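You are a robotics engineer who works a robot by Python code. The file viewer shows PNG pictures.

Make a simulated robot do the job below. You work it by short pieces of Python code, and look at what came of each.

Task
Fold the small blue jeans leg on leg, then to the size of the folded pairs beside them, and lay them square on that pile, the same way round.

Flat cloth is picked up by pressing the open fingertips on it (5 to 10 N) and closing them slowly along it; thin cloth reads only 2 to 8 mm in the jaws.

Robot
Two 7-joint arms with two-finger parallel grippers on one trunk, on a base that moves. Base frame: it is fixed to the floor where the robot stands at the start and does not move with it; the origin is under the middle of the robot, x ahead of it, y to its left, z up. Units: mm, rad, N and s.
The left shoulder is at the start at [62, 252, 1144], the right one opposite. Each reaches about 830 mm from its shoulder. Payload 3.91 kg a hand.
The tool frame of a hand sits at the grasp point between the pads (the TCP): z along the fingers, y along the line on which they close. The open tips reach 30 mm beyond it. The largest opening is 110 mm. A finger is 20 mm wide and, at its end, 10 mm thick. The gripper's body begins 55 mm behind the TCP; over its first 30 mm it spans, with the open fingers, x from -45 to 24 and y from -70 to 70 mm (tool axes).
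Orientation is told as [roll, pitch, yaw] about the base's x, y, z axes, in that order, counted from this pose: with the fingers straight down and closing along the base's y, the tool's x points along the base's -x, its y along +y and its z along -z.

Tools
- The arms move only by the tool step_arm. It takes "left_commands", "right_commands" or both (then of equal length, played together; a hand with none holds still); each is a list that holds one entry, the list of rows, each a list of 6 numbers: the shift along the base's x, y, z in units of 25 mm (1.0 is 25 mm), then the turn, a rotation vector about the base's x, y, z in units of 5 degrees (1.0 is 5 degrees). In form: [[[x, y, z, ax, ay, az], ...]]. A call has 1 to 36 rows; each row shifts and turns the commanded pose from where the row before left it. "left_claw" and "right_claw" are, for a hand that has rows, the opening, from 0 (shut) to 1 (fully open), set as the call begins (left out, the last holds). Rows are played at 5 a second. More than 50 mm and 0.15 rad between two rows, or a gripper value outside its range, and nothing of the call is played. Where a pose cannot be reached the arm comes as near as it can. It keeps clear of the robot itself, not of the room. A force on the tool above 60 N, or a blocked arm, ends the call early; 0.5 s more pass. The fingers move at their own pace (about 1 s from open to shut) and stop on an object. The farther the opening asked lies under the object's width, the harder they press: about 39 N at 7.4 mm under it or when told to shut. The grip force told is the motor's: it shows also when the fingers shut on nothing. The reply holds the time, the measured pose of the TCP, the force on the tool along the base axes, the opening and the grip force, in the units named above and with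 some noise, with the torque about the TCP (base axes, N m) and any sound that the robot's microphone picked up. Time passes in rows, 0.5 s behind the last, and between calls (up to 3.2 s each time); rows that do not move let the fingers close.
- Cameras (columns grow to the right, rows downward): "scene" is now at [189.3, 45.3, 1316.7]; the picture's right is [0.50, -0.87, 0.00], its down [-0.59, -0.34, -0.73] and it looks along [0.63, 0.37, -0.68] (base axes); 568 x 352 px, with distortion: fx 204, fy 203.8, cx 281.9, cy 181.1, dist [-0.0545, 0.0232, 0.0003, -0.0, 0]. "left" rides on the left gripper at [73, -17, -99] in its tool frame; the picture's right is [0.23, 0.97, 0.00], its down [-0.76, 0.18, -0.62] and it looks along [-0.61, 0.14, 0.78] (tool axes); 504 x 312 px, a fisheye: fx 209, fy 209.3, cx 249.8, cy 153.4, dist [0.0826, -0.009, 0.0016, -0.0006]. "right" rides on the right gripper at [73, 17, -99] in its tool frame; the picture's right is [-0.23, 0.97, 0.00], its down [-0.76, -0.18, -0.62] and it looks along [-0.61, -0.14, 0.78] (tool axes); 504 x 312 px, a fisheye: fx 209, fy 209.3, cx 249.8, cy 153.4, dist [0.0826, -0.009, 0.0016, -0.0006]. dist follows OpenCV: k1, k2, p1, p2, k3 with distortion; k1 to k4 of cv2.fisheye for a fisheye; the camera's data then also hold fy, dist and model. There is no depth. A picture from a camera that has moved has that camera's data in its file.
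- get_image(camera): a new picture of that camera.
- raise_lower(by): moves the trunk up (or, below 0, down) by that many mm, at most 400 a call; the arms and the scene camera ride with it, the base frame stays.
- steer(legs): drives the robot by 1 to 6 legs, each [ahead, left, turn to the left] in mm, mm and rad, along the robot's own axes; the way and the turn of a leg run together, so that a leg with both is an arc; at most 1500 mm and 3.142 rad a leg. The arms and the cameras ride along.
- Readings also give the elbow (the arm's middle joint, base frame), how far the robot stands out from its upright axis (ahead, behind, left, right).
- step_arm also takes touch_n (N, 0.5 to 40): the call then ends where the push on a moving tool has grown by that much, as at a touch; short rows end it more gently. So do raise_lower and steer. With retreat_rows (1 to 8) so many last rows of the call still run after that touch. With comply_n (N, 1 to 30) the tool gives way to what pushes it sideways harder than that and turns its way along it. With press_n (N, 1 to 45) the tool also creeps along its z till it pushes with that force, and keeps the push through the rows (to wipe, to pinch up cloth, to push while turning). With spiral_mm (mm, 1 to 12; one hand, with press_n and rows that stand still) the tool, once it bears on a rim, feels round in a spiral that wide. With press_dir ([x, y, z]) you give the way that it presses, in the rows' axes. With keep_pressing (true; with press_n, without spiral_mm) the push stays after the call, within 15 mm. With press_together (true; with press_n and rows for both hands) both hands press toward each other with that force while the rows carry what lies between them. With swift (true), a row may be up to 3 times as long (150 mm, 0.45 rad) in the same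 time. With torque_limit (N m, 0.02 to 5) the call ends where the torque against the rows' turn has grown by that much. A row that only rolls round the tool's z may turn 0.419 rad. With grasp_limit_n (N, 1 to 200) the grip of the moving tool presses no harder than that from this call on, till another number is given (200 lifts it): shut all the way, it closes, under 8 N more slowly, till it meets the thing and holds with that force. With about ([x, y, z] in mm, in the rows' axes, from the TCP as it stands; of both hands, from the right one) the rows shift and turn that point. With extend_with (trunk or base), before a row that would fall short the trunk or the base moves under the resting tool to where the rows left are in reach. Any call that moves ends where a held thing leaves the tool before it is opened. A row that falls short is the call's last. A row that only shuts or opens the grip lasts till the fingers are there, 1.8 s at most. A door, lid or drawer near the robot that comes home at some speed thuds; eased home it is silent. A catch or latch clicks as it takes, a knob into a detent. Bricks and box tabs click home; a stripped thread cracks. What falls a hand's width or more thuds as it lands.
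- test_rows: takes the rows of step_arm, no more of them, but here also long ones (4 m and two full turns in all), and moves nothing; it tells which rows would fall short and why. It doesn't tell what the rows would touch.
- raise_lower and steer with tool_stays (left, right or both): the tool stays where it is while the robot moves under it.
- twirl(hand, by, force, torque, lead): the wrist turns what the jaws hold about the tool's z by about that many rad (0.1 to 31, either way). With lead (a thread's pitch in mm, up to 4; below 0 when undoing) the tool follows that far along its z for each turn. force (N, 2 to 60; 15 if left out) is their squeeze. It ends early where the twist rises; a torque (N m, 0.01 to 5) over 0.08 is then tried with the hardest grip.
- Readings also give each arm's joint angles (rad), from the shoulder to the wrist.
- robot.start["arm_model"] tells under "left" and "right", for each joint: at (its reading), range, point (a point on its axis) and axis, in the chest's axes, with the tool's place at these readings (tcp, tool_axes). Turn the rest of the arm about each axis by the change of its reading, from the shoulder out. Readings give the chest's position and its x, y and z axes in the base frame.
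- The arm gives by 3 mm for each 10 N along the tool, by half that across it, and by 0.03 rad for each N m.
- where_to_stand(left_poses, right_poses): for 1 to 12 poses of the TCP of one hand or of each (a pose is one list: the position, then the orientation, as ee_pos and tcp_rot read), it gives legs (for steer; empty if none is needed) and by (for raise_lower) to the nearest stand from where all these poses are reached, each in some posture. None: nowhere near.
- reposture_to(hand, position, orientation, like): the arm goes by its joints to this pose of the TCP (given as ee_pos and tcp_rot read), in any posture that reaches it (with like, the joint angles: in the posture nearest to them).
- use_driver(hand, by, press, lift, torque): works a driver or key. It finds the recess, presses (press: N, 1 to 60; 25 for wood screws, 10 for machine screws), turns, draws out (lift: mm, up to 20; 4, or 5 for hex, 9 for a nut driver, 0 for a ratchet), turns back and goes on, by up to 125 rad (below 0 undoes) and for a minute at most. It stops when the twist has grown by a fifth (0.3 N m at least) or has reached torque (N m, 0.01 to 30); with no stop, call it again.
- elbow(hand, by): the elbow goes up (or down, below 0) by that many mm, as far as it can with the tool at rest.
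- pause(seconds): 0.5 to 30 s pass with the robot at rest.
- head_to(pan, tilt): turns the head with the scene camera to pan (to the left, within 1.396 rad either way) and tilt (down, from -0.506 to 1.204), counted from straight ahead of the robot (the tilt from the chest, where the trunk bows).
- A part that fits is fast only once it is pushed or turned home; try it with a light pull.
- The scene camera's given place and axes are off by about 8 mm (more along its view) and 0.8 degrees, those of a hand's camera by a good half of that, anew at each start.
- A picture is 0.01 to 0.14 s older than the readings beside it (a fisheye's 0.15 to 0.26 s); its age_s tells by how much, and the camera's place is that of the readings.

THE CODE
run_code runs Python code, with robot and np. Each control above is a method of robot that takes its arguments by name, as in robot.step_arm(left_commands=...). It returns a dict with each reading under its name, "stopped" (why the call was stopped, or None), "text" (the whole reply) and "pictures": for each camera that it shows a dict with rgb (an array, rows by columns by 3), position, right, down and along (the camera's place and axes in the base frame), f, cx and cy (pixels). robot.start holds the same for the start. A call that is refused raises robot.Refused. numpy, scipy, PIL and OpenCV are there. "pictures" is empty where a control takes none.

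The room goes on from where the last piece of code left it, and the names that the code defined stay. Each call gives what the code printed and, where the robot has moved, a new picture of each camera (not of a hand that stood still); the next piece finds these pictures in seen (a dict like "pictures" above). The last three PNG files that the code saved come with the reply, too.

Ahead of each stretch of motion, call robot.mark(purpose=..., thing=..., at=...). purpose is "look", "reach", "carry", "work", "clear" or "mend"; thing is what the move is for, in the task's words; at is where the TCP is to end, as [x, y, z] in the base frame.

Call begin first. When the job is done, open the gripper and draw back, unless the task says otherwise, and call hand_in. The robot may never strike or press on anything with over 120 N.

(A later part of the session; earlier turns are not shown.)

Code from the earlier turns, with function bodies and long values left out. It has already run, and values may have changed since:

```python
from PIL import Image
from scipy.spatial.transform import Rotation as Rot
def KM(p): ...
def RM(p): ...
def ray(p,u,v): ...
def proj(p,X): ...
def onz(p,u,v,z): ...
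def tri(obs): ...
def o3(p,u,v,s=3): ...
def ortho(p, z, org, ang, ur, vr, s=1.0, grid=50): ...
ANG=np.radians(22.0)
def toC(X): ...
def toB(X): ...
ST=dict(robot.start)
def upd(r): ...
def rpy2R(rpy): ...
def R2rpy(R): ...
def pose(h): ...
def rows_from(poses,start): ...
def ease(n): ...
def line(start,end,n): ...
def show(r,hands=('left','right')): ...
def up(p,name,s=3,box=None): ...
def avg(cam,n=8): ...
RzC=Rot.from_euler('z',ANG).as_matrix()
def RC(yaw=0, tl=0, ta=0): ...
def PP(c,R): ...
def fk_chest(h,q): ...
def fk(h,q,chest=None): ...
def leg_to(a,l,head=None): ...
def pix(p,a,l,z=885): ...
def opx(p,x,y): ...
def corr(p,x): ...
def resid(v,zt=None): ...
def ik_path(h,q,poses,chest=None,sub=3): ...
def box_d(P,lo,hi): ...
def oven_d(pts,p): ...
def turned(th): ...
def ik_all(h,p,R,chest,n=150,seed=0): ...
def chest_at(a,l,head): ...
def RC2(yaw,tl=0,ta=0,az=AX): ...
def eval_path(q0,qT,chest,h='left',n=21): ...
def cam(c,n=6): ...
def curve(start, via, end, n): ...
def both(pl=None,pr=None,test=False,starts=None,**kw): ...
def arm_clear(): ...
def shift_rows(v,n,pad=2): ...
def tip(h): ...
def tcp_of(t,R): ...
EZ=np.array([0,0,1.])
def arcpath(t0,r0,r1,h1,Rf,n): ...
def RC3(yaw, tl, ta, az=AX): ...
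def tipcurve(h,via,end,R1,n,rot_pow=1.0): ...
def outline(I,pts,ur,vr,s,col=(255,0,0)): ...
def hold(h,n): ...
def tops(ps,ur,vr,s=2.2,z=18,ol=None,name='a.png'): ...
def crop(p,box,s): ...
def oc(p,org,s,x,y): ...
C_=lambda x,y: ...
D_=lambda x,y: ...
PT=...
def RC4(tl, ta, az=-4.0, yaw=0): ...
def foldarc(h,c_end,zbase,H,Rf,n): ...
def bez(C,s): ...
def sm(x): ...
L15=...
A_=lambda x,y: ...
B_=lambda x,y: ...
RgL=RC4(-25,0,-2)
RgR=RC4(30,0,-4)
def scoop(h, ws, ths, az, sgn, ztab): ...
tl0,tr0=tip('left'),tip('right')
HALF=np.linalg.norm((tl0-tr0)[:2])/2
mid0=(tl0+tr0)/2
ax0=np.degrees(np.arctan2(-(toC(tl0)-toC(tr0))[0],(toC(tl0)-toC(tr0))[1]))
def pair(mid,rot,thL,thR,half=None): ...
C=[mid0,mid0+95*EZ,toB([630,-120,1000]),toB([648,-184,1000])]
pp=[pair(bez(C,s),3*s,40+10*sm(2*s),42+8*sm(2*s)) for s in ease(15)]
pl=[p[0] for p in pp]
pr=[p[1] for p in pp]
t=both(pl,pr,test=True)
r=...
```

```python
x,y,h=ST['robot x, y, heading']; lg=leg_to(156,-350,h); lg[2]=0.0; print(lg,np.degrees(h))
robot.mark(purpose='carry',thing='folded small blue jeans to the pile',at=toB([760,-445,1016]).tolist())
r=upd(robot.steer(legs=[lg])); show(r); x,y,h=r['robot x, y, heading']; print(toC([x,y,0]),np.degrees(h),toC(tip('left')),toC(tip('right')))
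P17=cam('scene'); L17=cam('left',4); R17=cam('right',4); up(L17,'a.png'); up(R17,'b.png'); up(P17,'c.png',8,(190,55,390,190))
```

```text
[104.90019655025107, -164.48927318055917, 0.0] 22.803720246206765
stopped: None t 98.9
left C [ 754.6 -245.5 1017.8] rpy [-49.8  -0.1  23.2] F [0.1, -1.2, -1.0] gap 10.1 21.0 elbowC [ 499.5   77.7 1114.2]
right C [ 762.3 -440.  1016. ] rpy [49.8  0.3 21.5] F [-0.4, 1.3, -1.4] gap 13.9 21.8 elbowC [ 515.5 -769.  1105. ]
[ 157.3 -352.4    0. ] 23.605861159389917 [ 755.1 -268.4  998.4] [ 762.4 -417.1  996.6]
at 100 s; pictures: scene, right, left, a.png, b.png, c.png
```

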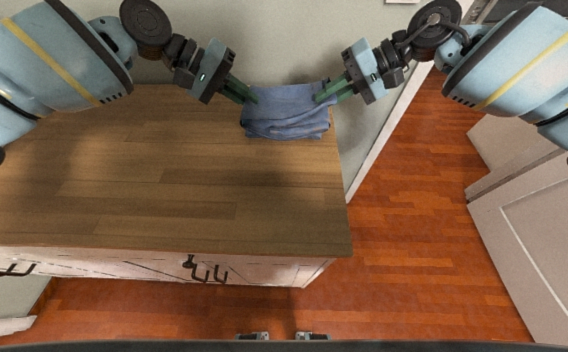

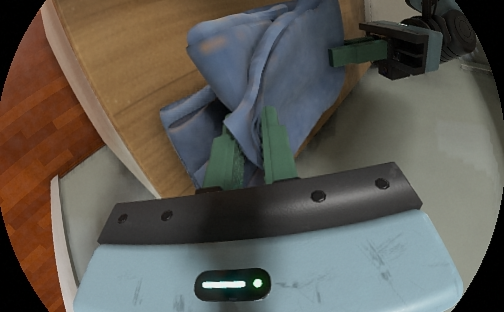

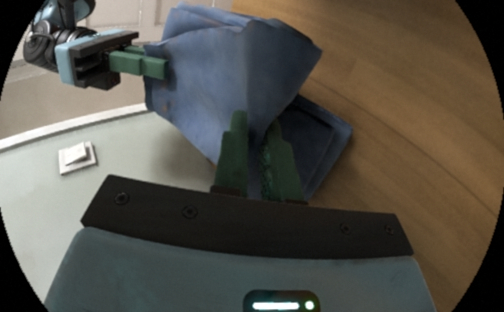

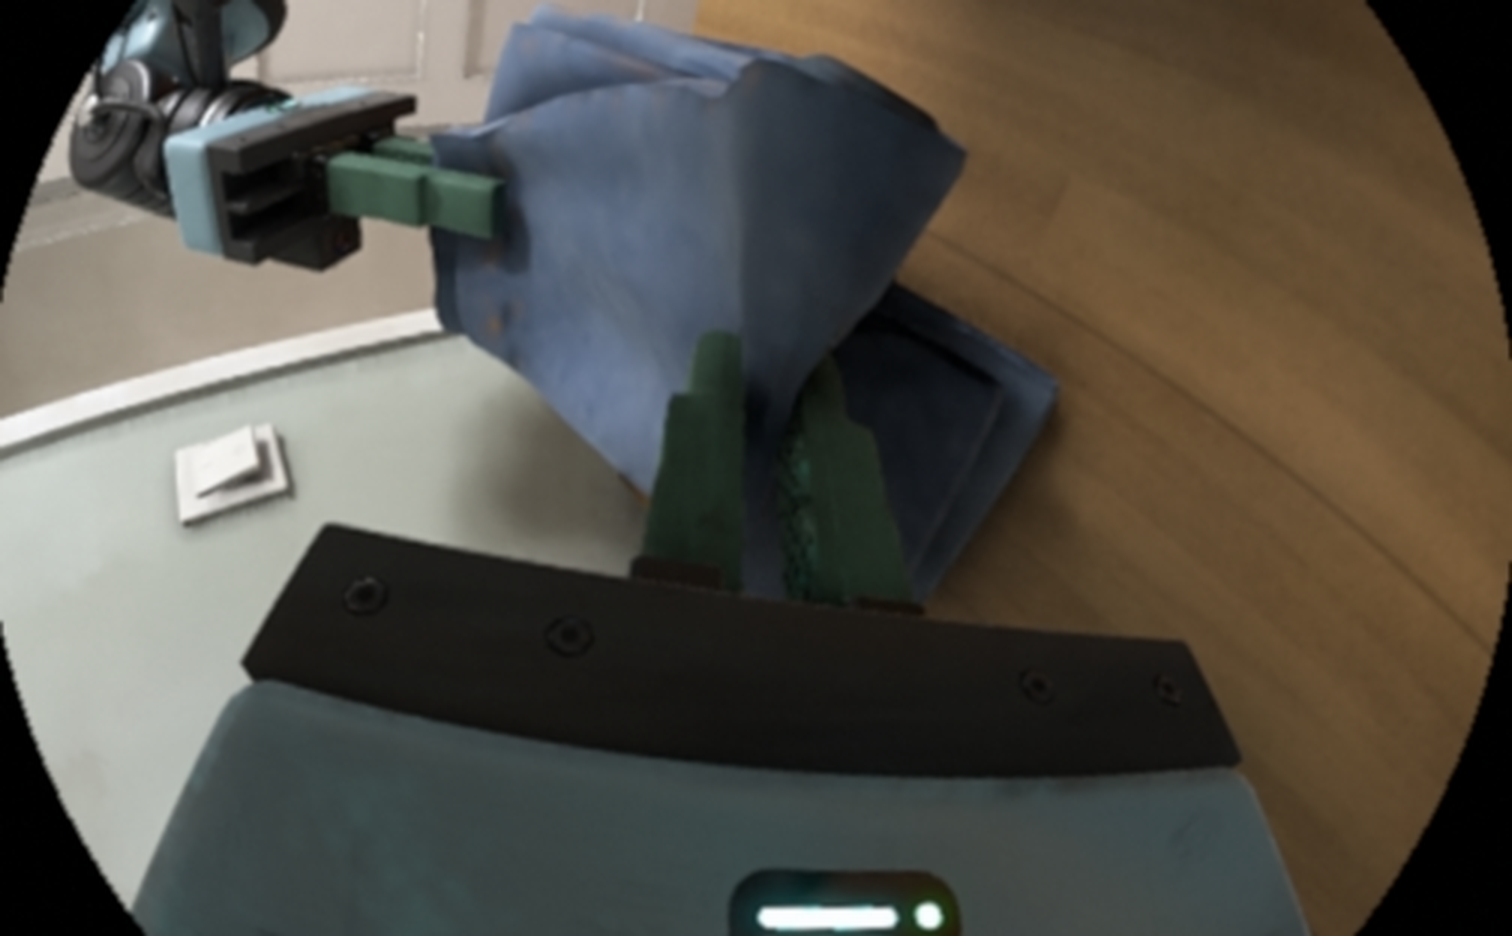

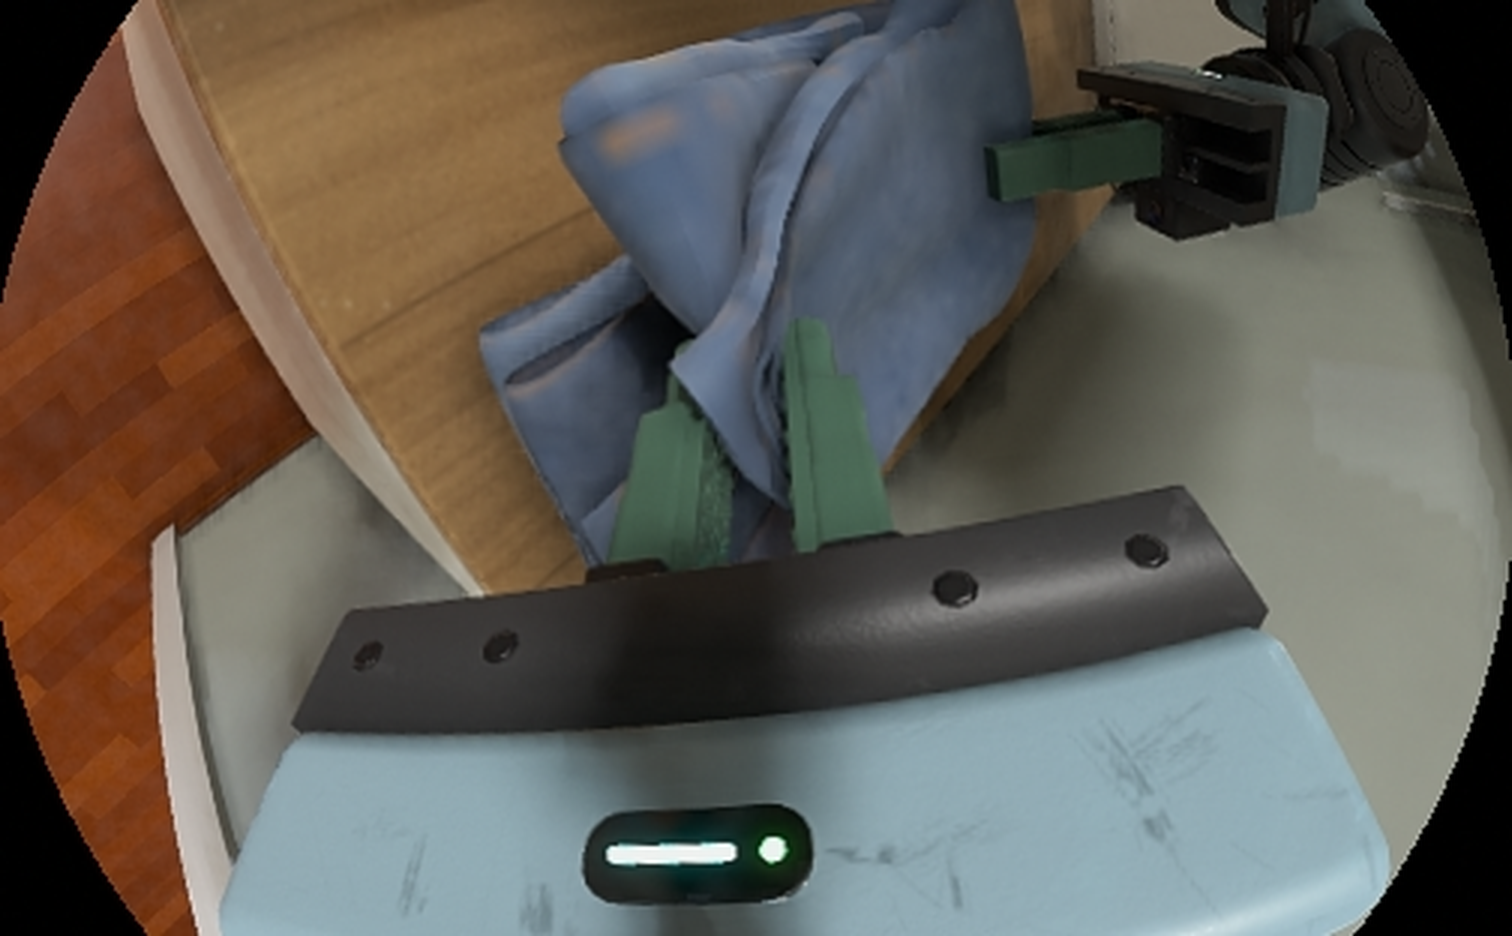

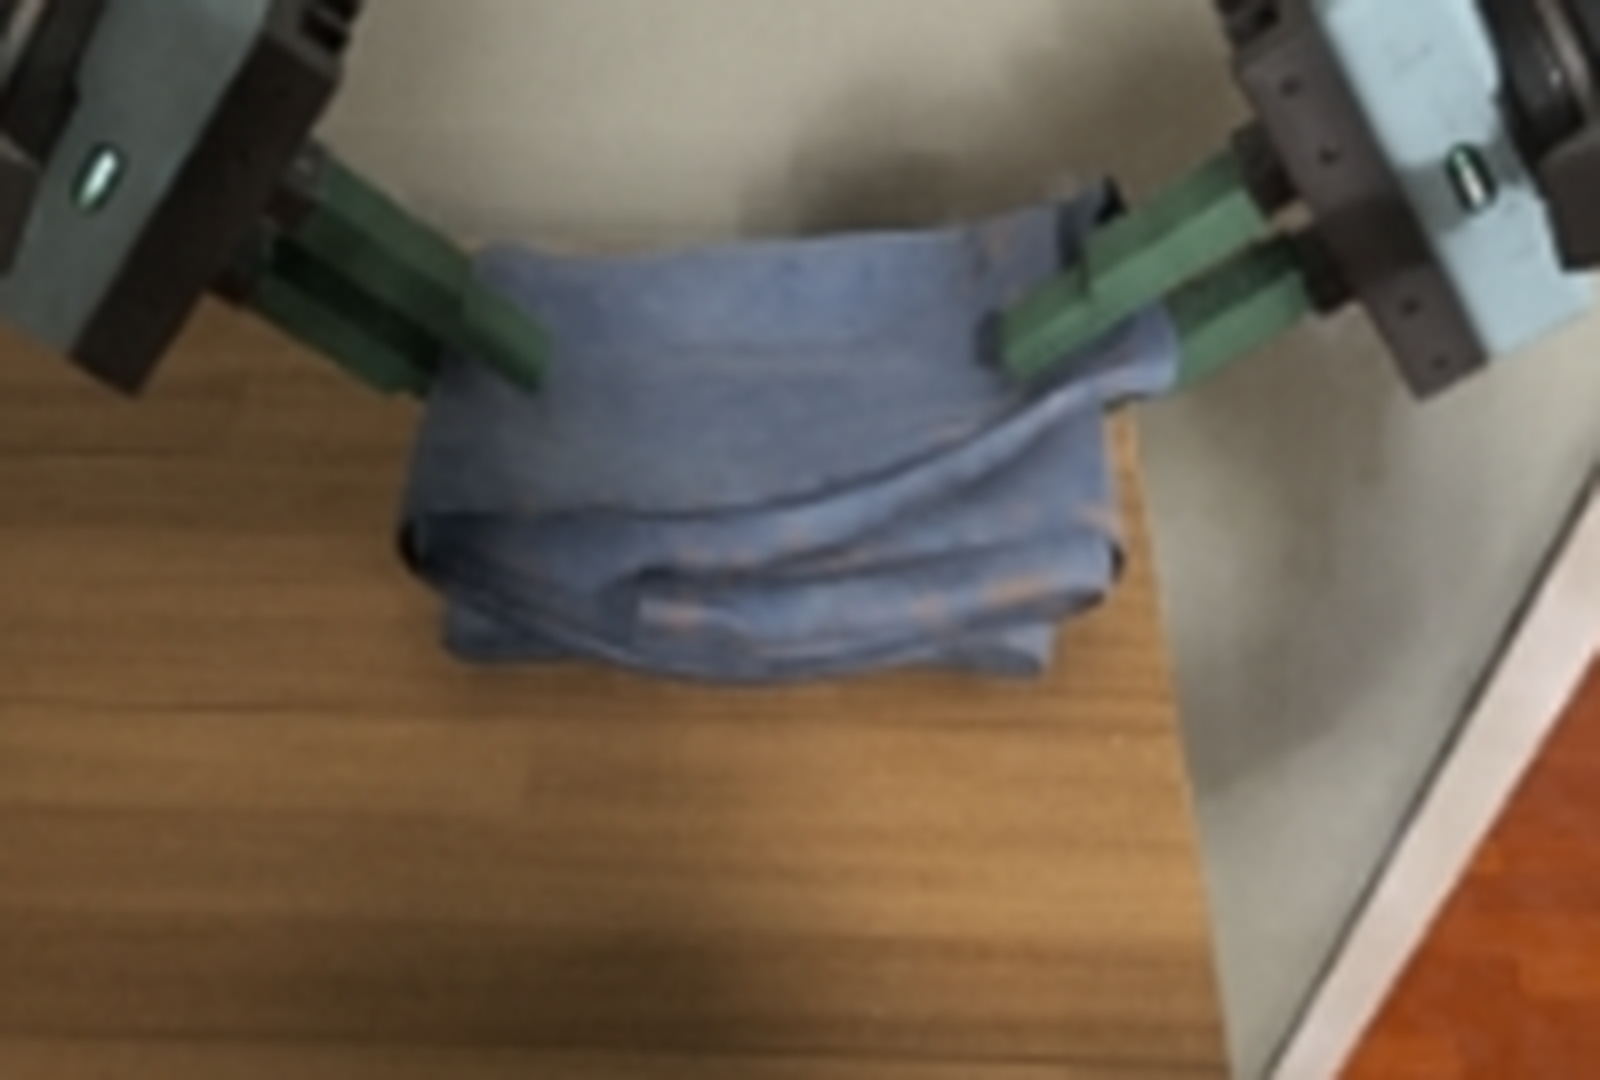

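```python
L_=lambda x,y:oc(L17,(0,0),3,x,y); R_=lambda x,y:oc(R17,(0,0),3,x,y); M_=lambda x,y:oc(L15,(0,0),3,x,y)
print('top near-left',toC(onz(*L_(998,383),918)),toC(tri([L_(998,383)]+PT['top near-left'])[0]))
print('bot near-left',toC(onz(*L_(1058,385),890)))
print('top near-right',toC(onz(*R_(508,382),915)),toC(tri([R_(508,382),M_(152,522)]+PT['top near-right'])[0]))
print('bot near-right',toC(onz(*R_(482,335),888)))
print('waist near',toC(onz(*R_(582,522),928)),toC(tri([R_(582,522),M_(180,600)]+PT['waist near'])[0]))
tops([L17,R17],(700,930),(-500,-190),3,38,None,'a.png')
```

```text
top near-left [ 759.4 -241.2  918. ] [ 760.3 -245.   915.1]
bot near-left [ 759.5 -231.1  890. ]
top near-right [ 764.7 -443.4  915. ] [ 766.6 -442.7  914. ]
bot near-right [ 756.3 -435.   888. ]
waist near [ 816.6 -448.2  928. ] [ 815.9 -448.   931.9]
at 100 s; pictures: a.png
```

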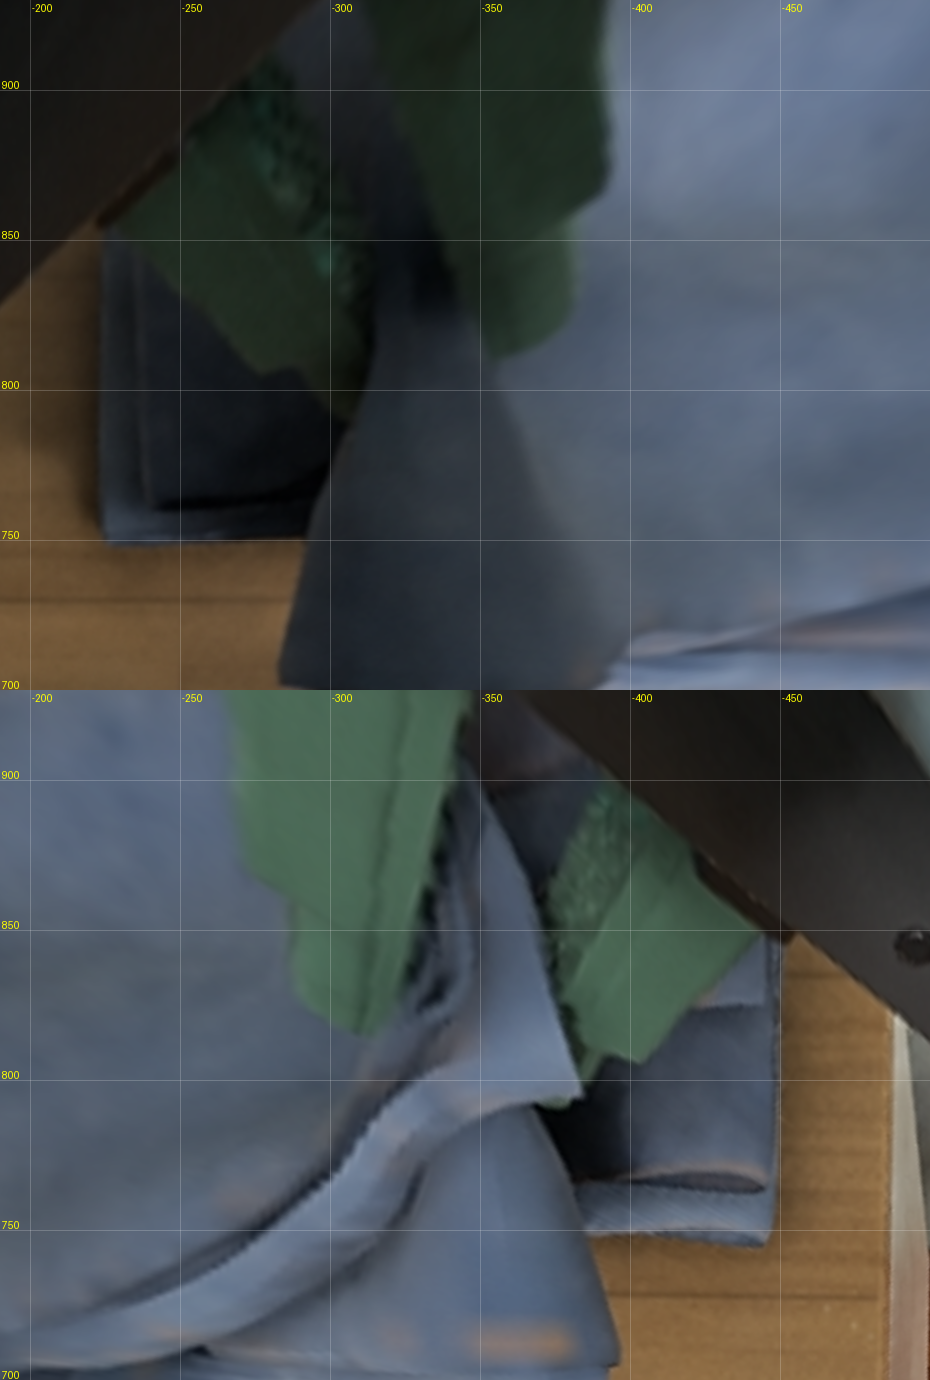

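```python
m0=(tip('left')+tip('right'))/2
C=[m0,toB([812,-344,1003]),toB([820,-344,985]),toB([835,-344,951])]
pp=[pair(bez(C,s),3.3-1.0*s,50,50) for s in ease(13)]
pl=[p[0] for p in pp]; pr=[p[1] for p in pp]; t=both(pl,pr,test=True); print(t)
if 'every row' in t:
    robot.mark(purpose='carry',thing='folded small blue jeans onto the pile',at=pr[-1][0].tolist())
    r=both(pl,pr); print(toC(tip('left')),toC(tip('right')),ST['left_joint angles'],ST['right_joint angles'])
    P18=cam('scene'); L18=cam('left',4); R18=cam('right',4); up(L18,'a.png'); up(R18,'b.png'); up(P18,'c.png',10,(210,55,370,155))
```

```text
every row is in reach
stopped: None t 105.3
left C [ 831.6 -245.7  971.7] rpy [-50.   -0.1  22.6] F [-1.4, -0.6, 2.4] gap 10.1 20.5 elbowC [ 535.7   -9.5 1095. ]
right C [ 835.9 -441.8  970.5] rpy [50.3  0.1 20.3] F [-1.0, -0.1, 1.4] gap 13.9 21.8 elbowC [ 543.9 -698.7 1088. ]
[ 831.9 -268.7  952.4] [ 836.5 -418.7  951.3] [1.864, 0.33, -1.326, 0.77, 2.152, -1.276, 0.281] [1.834, 0.408, -1.29, 0.876, -1.033, 1.225, -2.78]
at 106 s; pictures: scene, right, left, a.png, b.png, c.png
```

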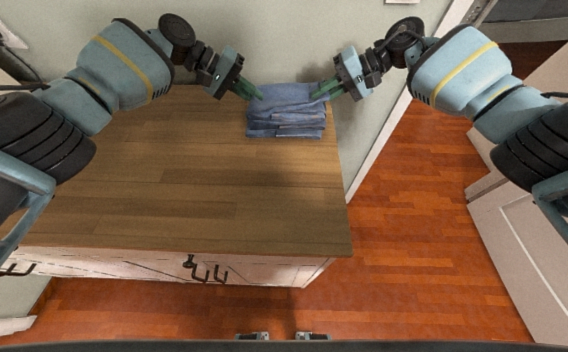

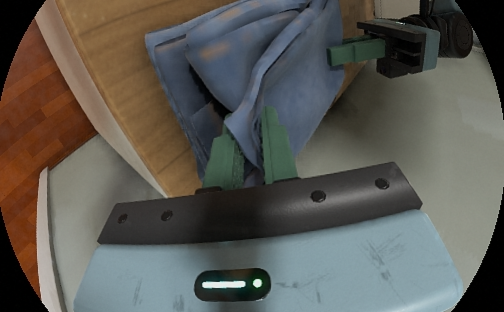

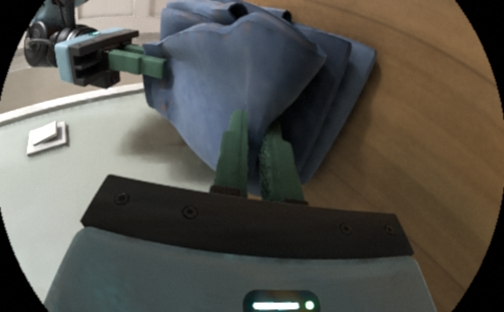

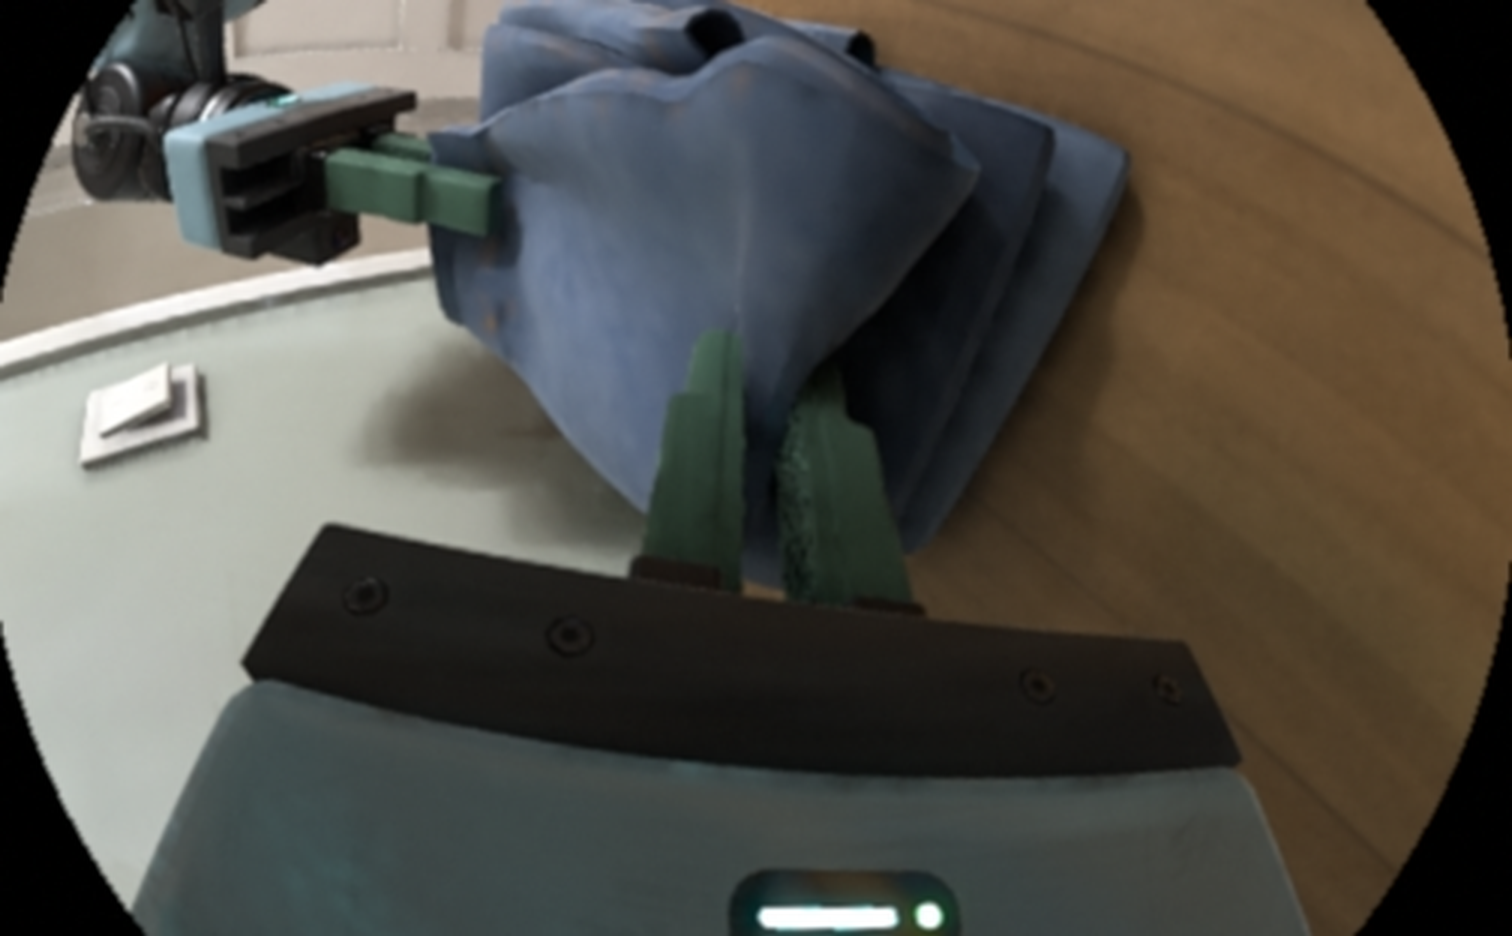

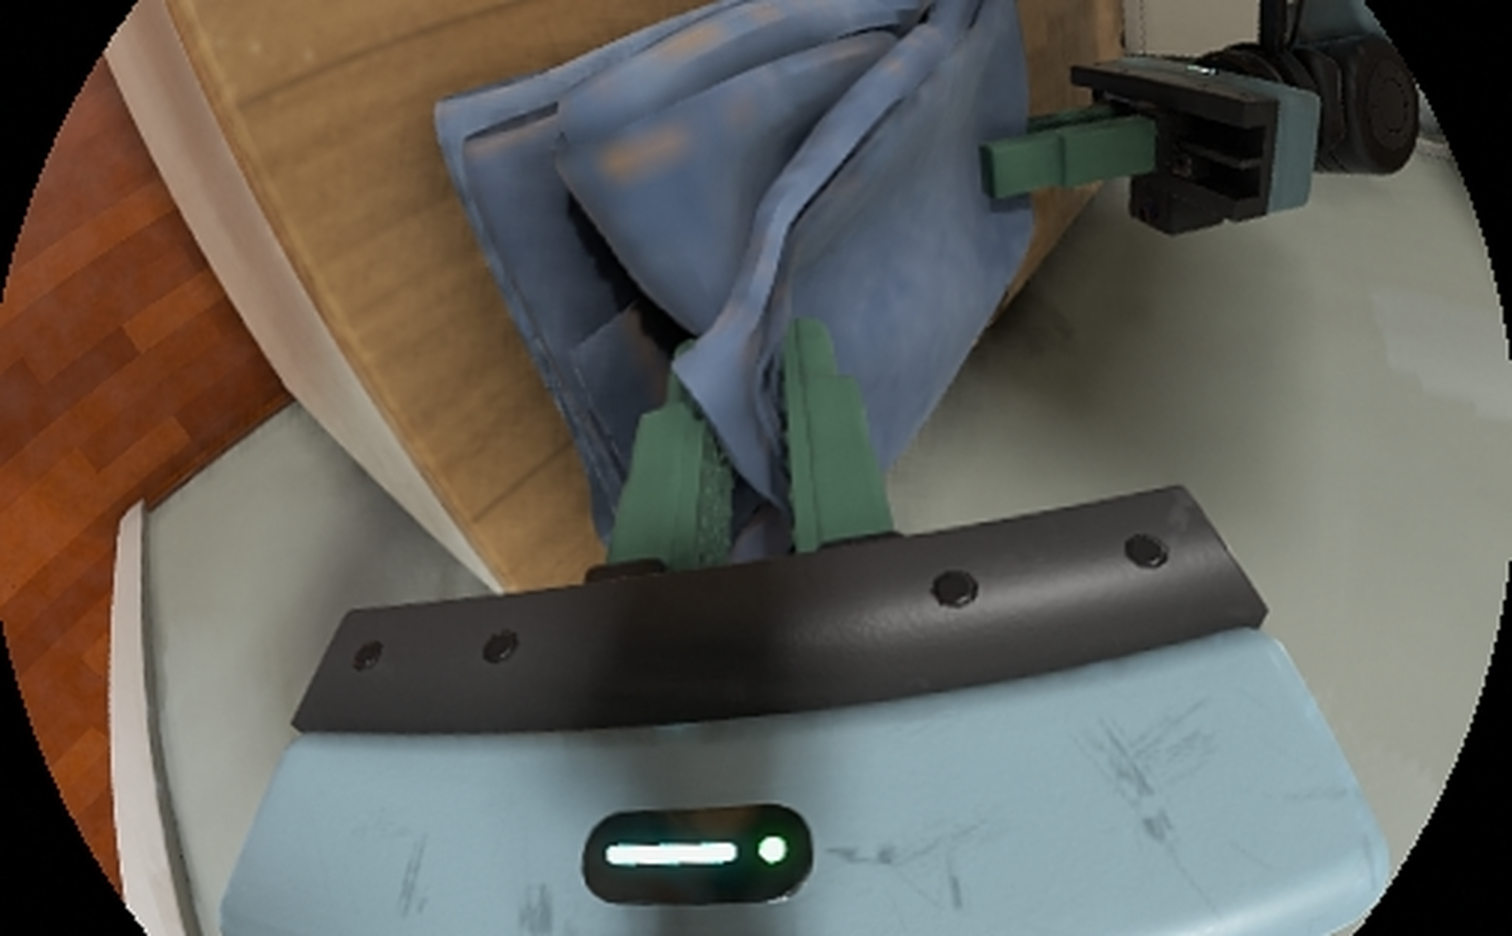

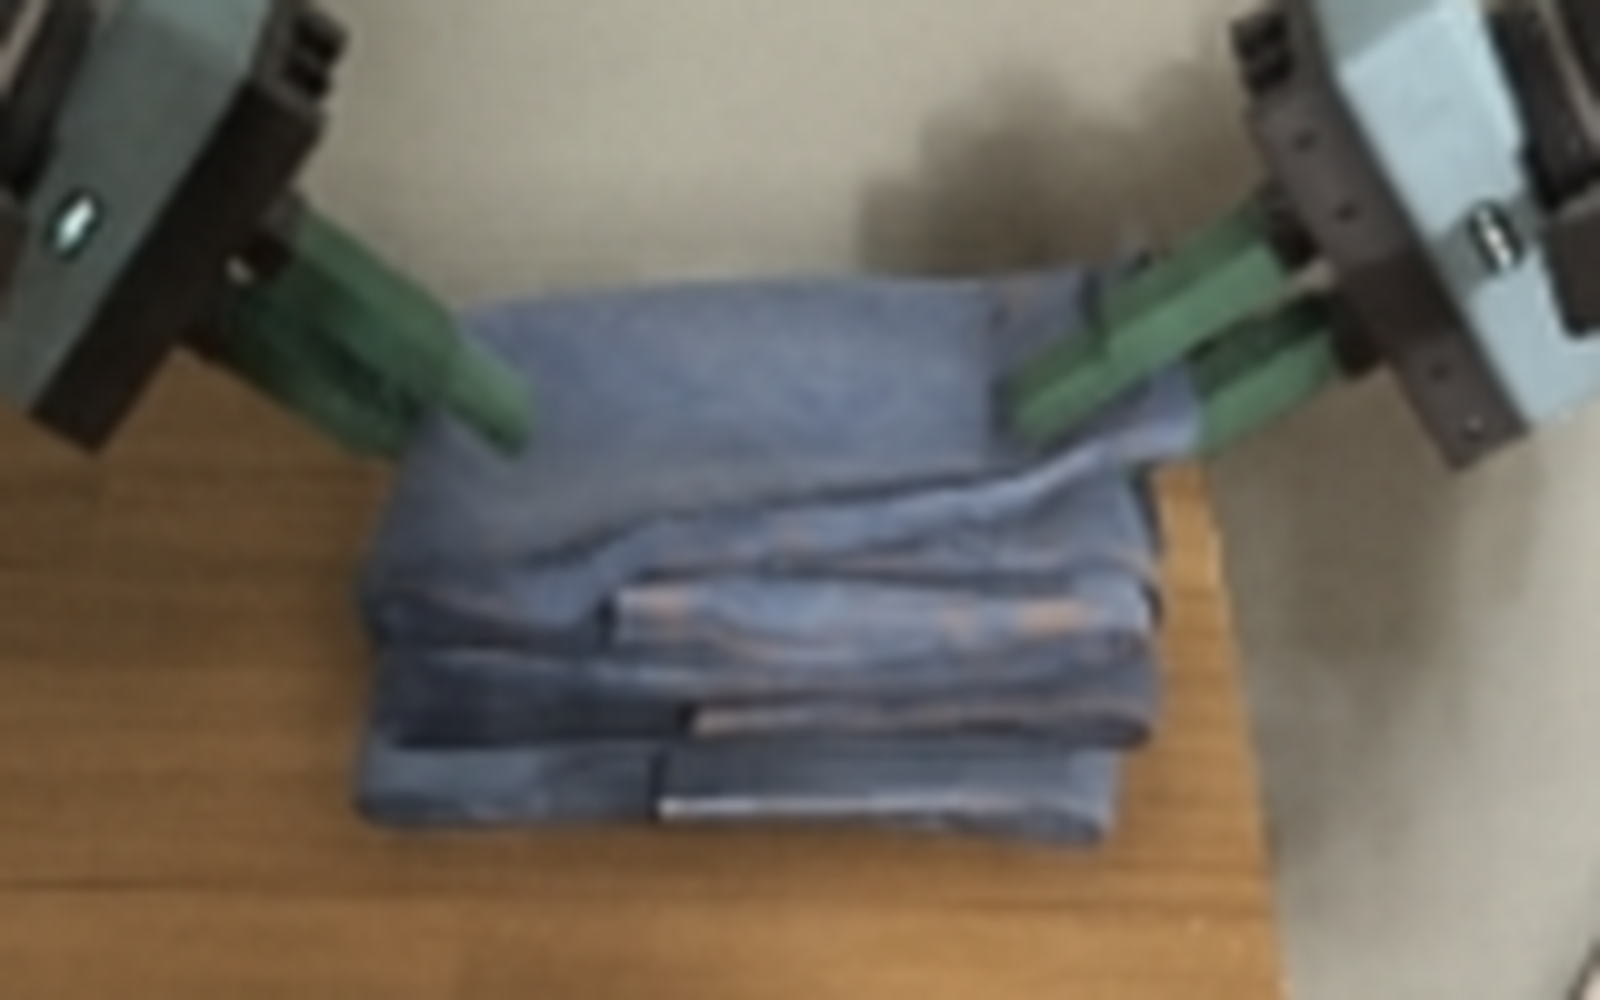

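```python
tl_,tr_=tip('left'),tip('right'); u=(tl_-tr_); u[2]=0; u/=np.linalg.norm(u); back=-RzC@np.array([1.,0,0])
def release(t0,sgn,R):
    out=[tcp_of(t0+3*EZ+sgn*u*1,R),tcp_of(t0+8*EZ+sgn*u*4,R)]
    C=[t0+8*EZ+sgn*u*4,t0+9*EZ+sgn*u*70,t0+15*EZ+sgn*u*85,t0+65*EZ+sgn*u*85+70*back]
    return out+[tcp_of(bez(C,s),R) for s in ease(12)]
pl=release(tl_,1,pose('left')[1]); pr=release(tr_,-1,pose('right')[1]); t=both(pl,pr,test=True); print(t)
if 'every row' in t:
    robot.mark(purpose='clear',thing='folded small blue jeans on the pile',at=pr[-1][0].tolist())
    r=both(pl,pr,left_claw=36/110,right_claw=38/110); print(toC(tip('left')),toC(tip('right')))
    P19=cam('scene',8); L19=cam('left',4); R19=cam('right',4); up(L19,'a.png'); up(R19,'b.png'); up(P19,'c.png',12,(225,60,350,150))
```

```text
every row is in reach
stopped: None t 109.3
left C [ 759.7 -161.1 1035.2] rpy [-50.   -0.2  22.1] F [-0.4, 0.0, 0.0] gap 36.2 0.2 elbowC [ 478.7  108.7 1120. ]
right C [ 769.5 -526.2 1035.3] rpy [49.7  0.  20.2] F [-0.1, 0.0, -0.5] gap 38.0 0.1 elbowC [ 490.9 -805.7 1112.1]
[ 759.8 -184.1 1015.9] [ 770.3 -503.3 1015.9]
at 109 s; pictures: scene, right, left, a.png, b.png, c.png
```

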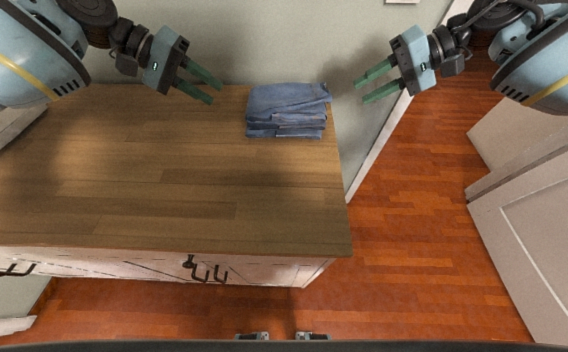

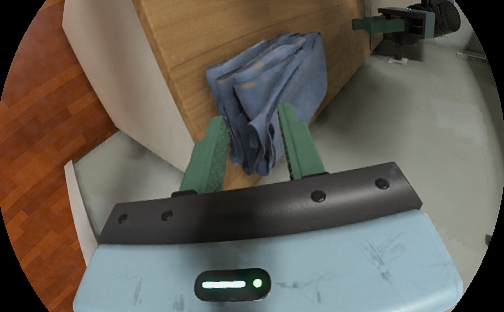

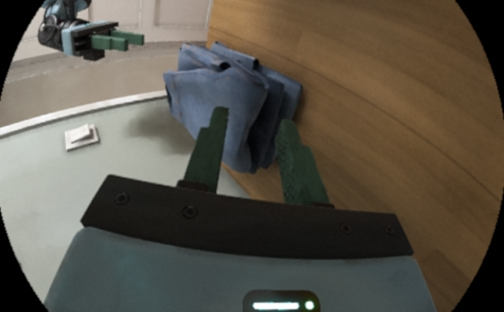

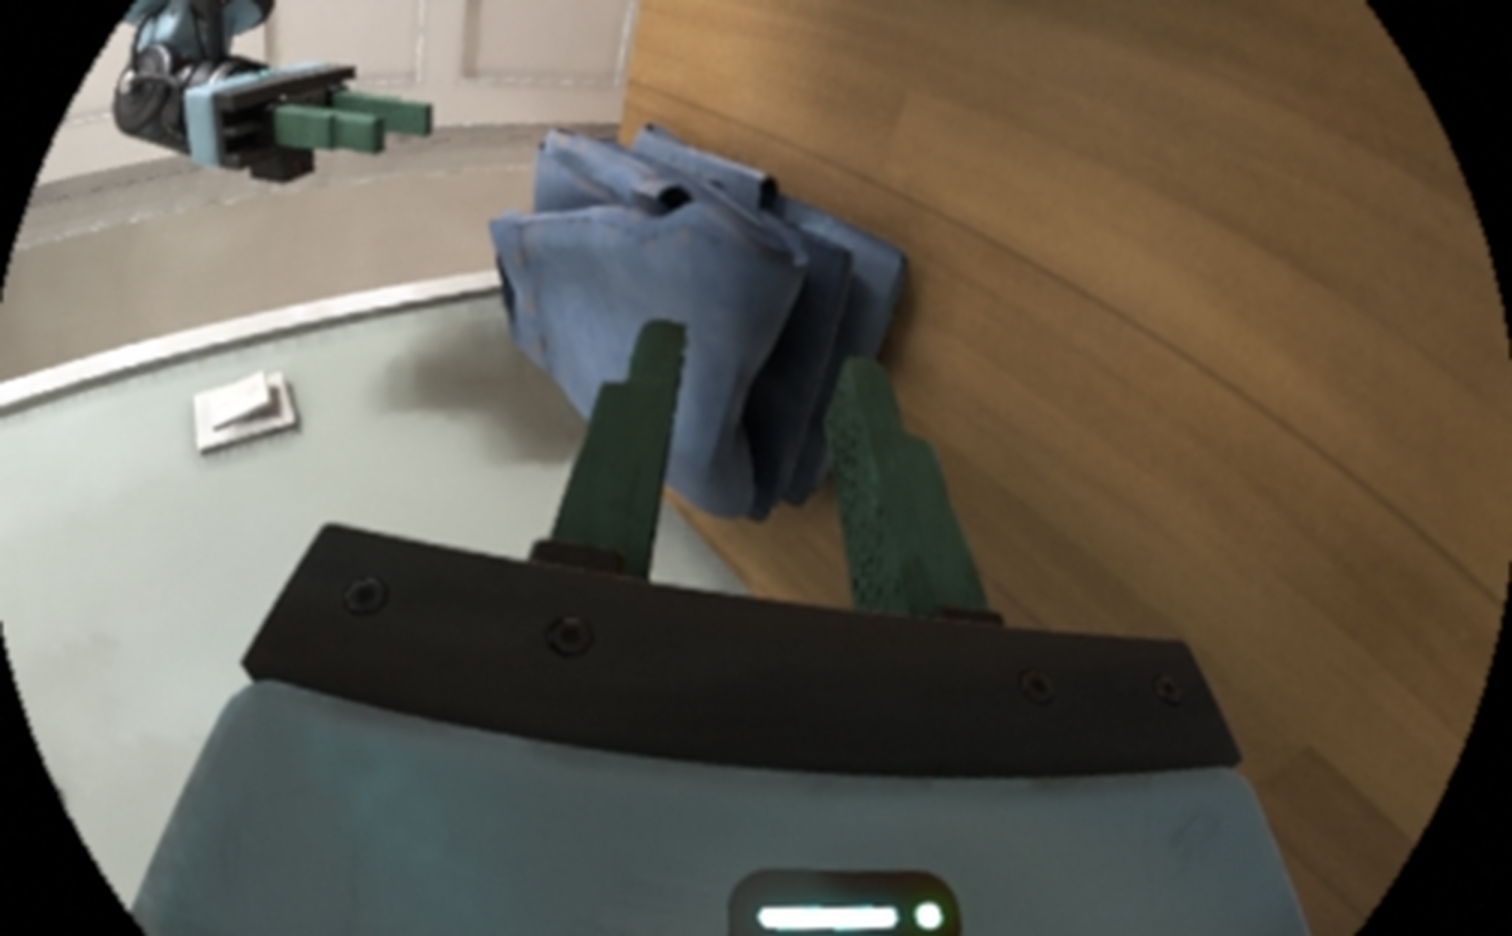

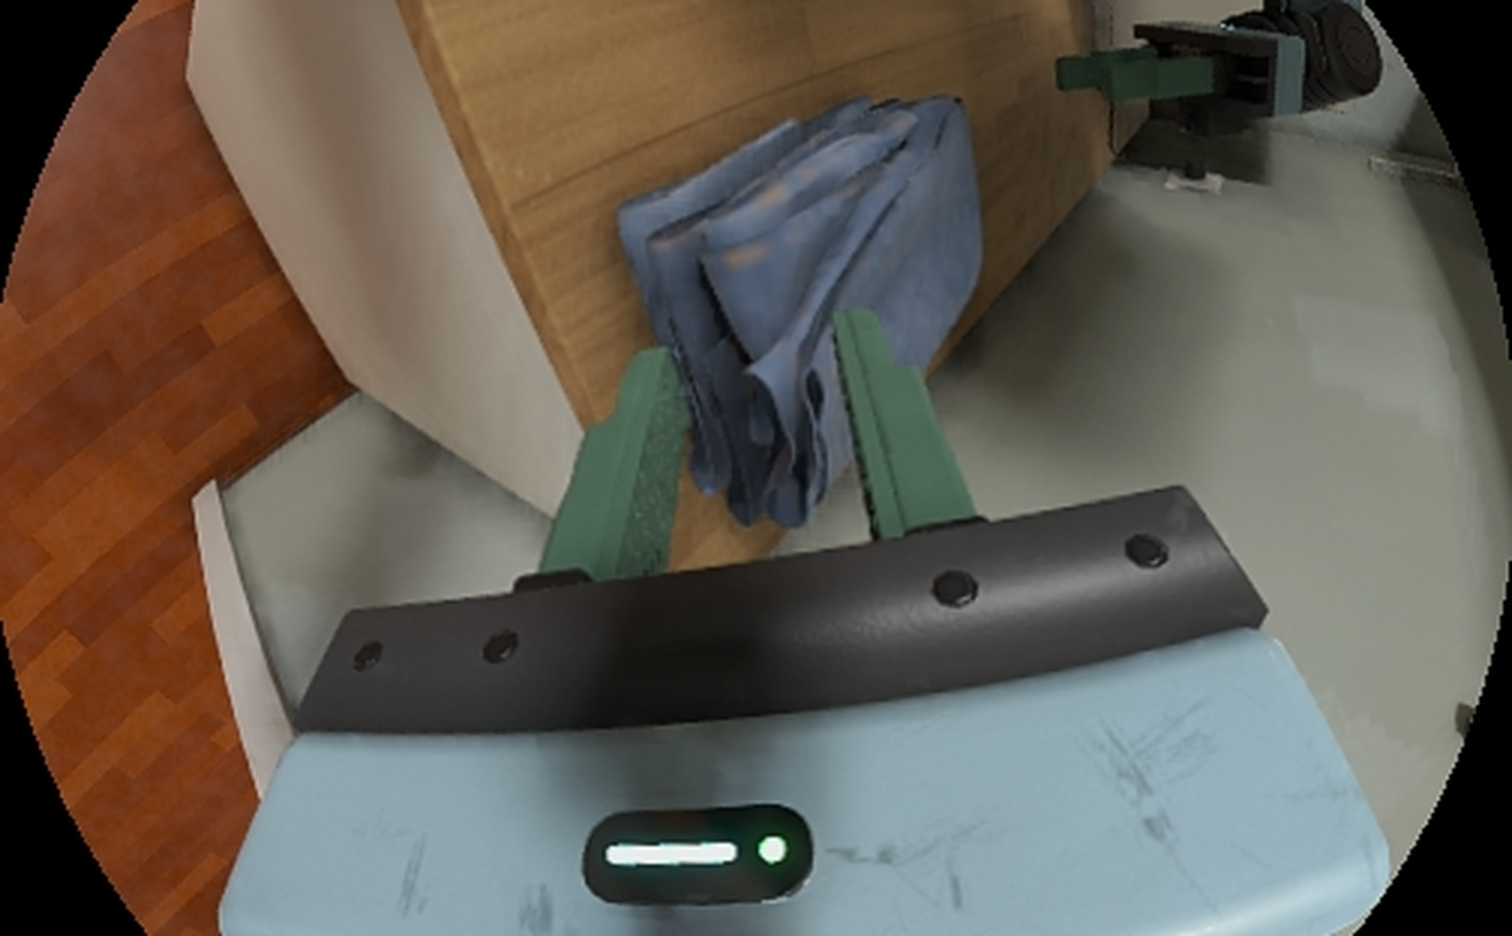

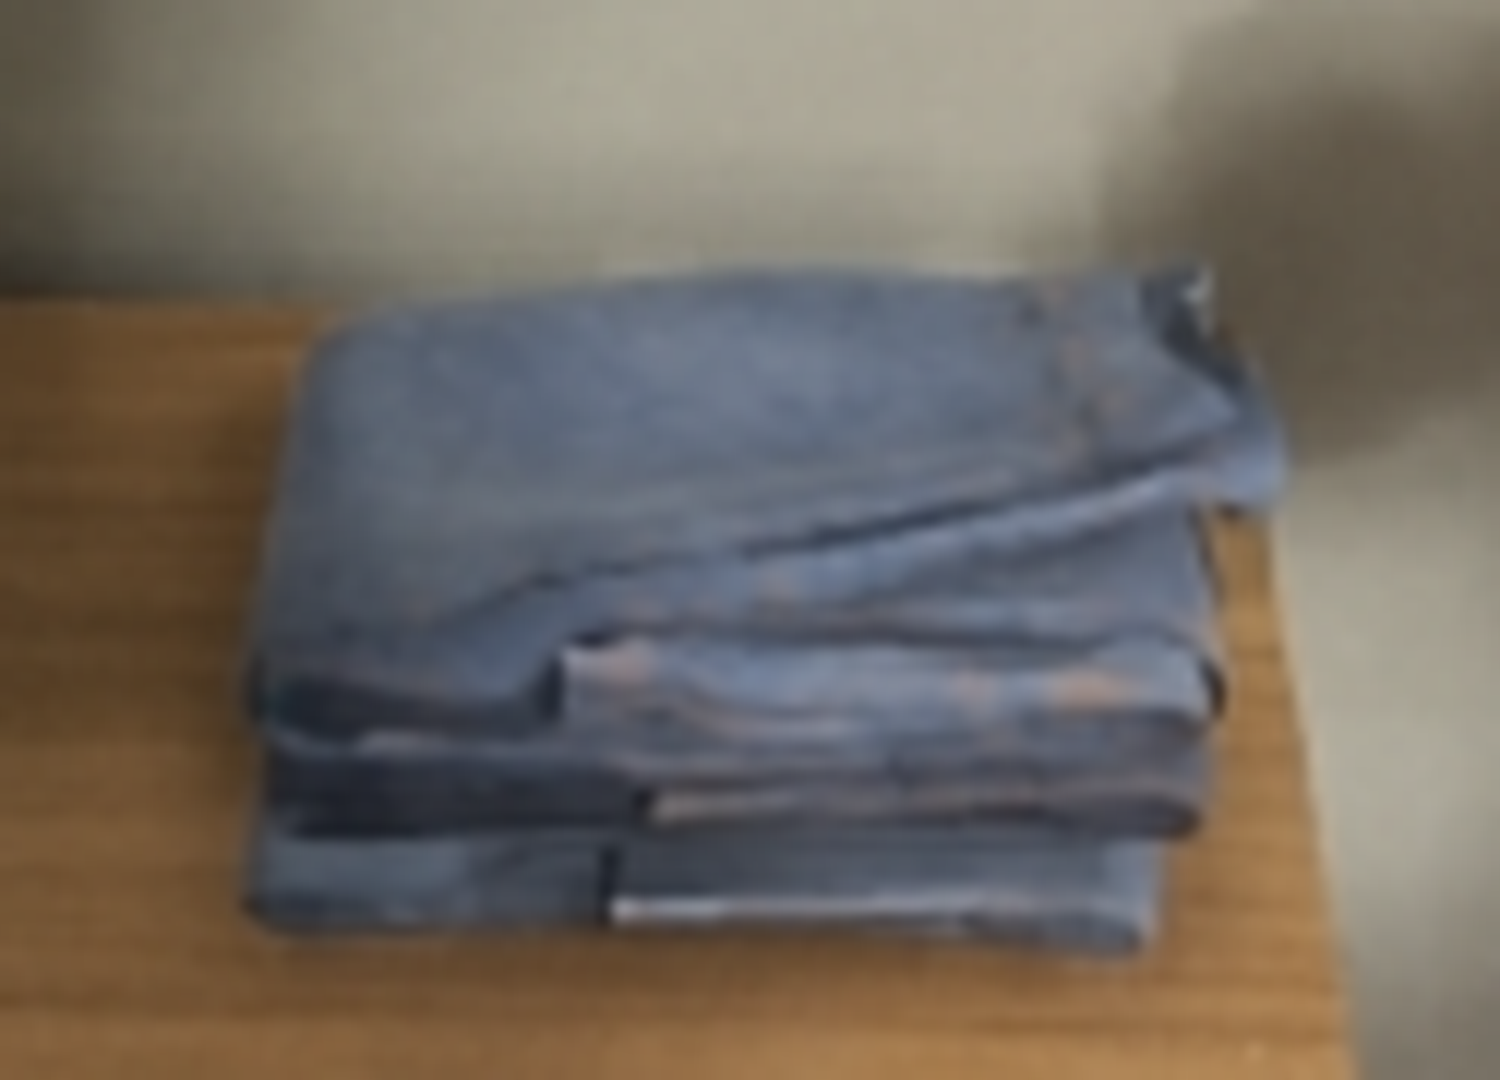

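```python
S_=lambda x,y:oc(P19,(225,60),12,x,y); L_=lambda x,y:oc(L19,(0,0),3,x,y); R_=lambda x,y:oc(R19,(0,0),3,x,y)
for n,o in {'near-left':[S_(255,670),L_(803,265),R_(958,100)],'near-right':[S_(1215,670),L_(548,135),R_(705,235)],
 'waist near':[S_(1275,500),L_(492,222),R_(748,372)],'waist far':[S_(1205,280),L_(515,340),R_(795,522)],'far-left':[S_(320,340),L_(735,515)],
 'hem end':[S_(565,660),L_(680,192),R_(908,115)],'pile near-left':[S_(275,815),L_(850,255)],'pile near-right':[S_(1200,810),R_(650,240)],
 'bottom near-left':[S_(250,900),L_(905,255)],'bottom near-right':[S_(1145,935),R_(620,212),L_(645,128)]}.items():
    X,e=tri(o); print(n,toC(X),np.abs(e).max())
ims=[ortho(p,950,[0,0],ANG,(710,960),(-500,-190),2.6,50) for p in (P19,L19,R19)]
PILE=[(760,-240),(765,-444),(816,-449),(912,-453),(908,-300),(897,-244),(760,-240)]
W=Image.new('RGB',(ims[0].width*2,ims[0].height*2))
for i,im in enumerate(ims): W.paste(outline(im,PILE,(710,960),(-500,-190),2.6),((i%2)*im.width,(i//2)*im.height))
W.save('a.png'); crop(R19,(195,20,340,185),8).save('b.png'); crop(L19,(155,30,310,180),8).save('c.png')
```

```text
near-left [ 764.  -240.6  949.7] 4.7
near-right [ 766.4 -443.8  949.7] 3.6
waist near [ 815.4 -458.   967.1] 5.2
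waist far [ 903.5 -451.3  958.3] 1.9
far-left [ 898.1 -243.   938.3] 0.8
hem end [ 758.5 -307.3  956. ] 2.2
pile near-left [ 764.1 -244.3  911.5] 0.2
pile near-right [ 765.4 -445.7  915.7] 0.3
bottom near-left [ 761.3 -235.2  887.7] 0.7
bottom near-right [ 758.8 -436.9  888. ] 1.6
at 109 s; pictures: a.png, b.png, c.png
```

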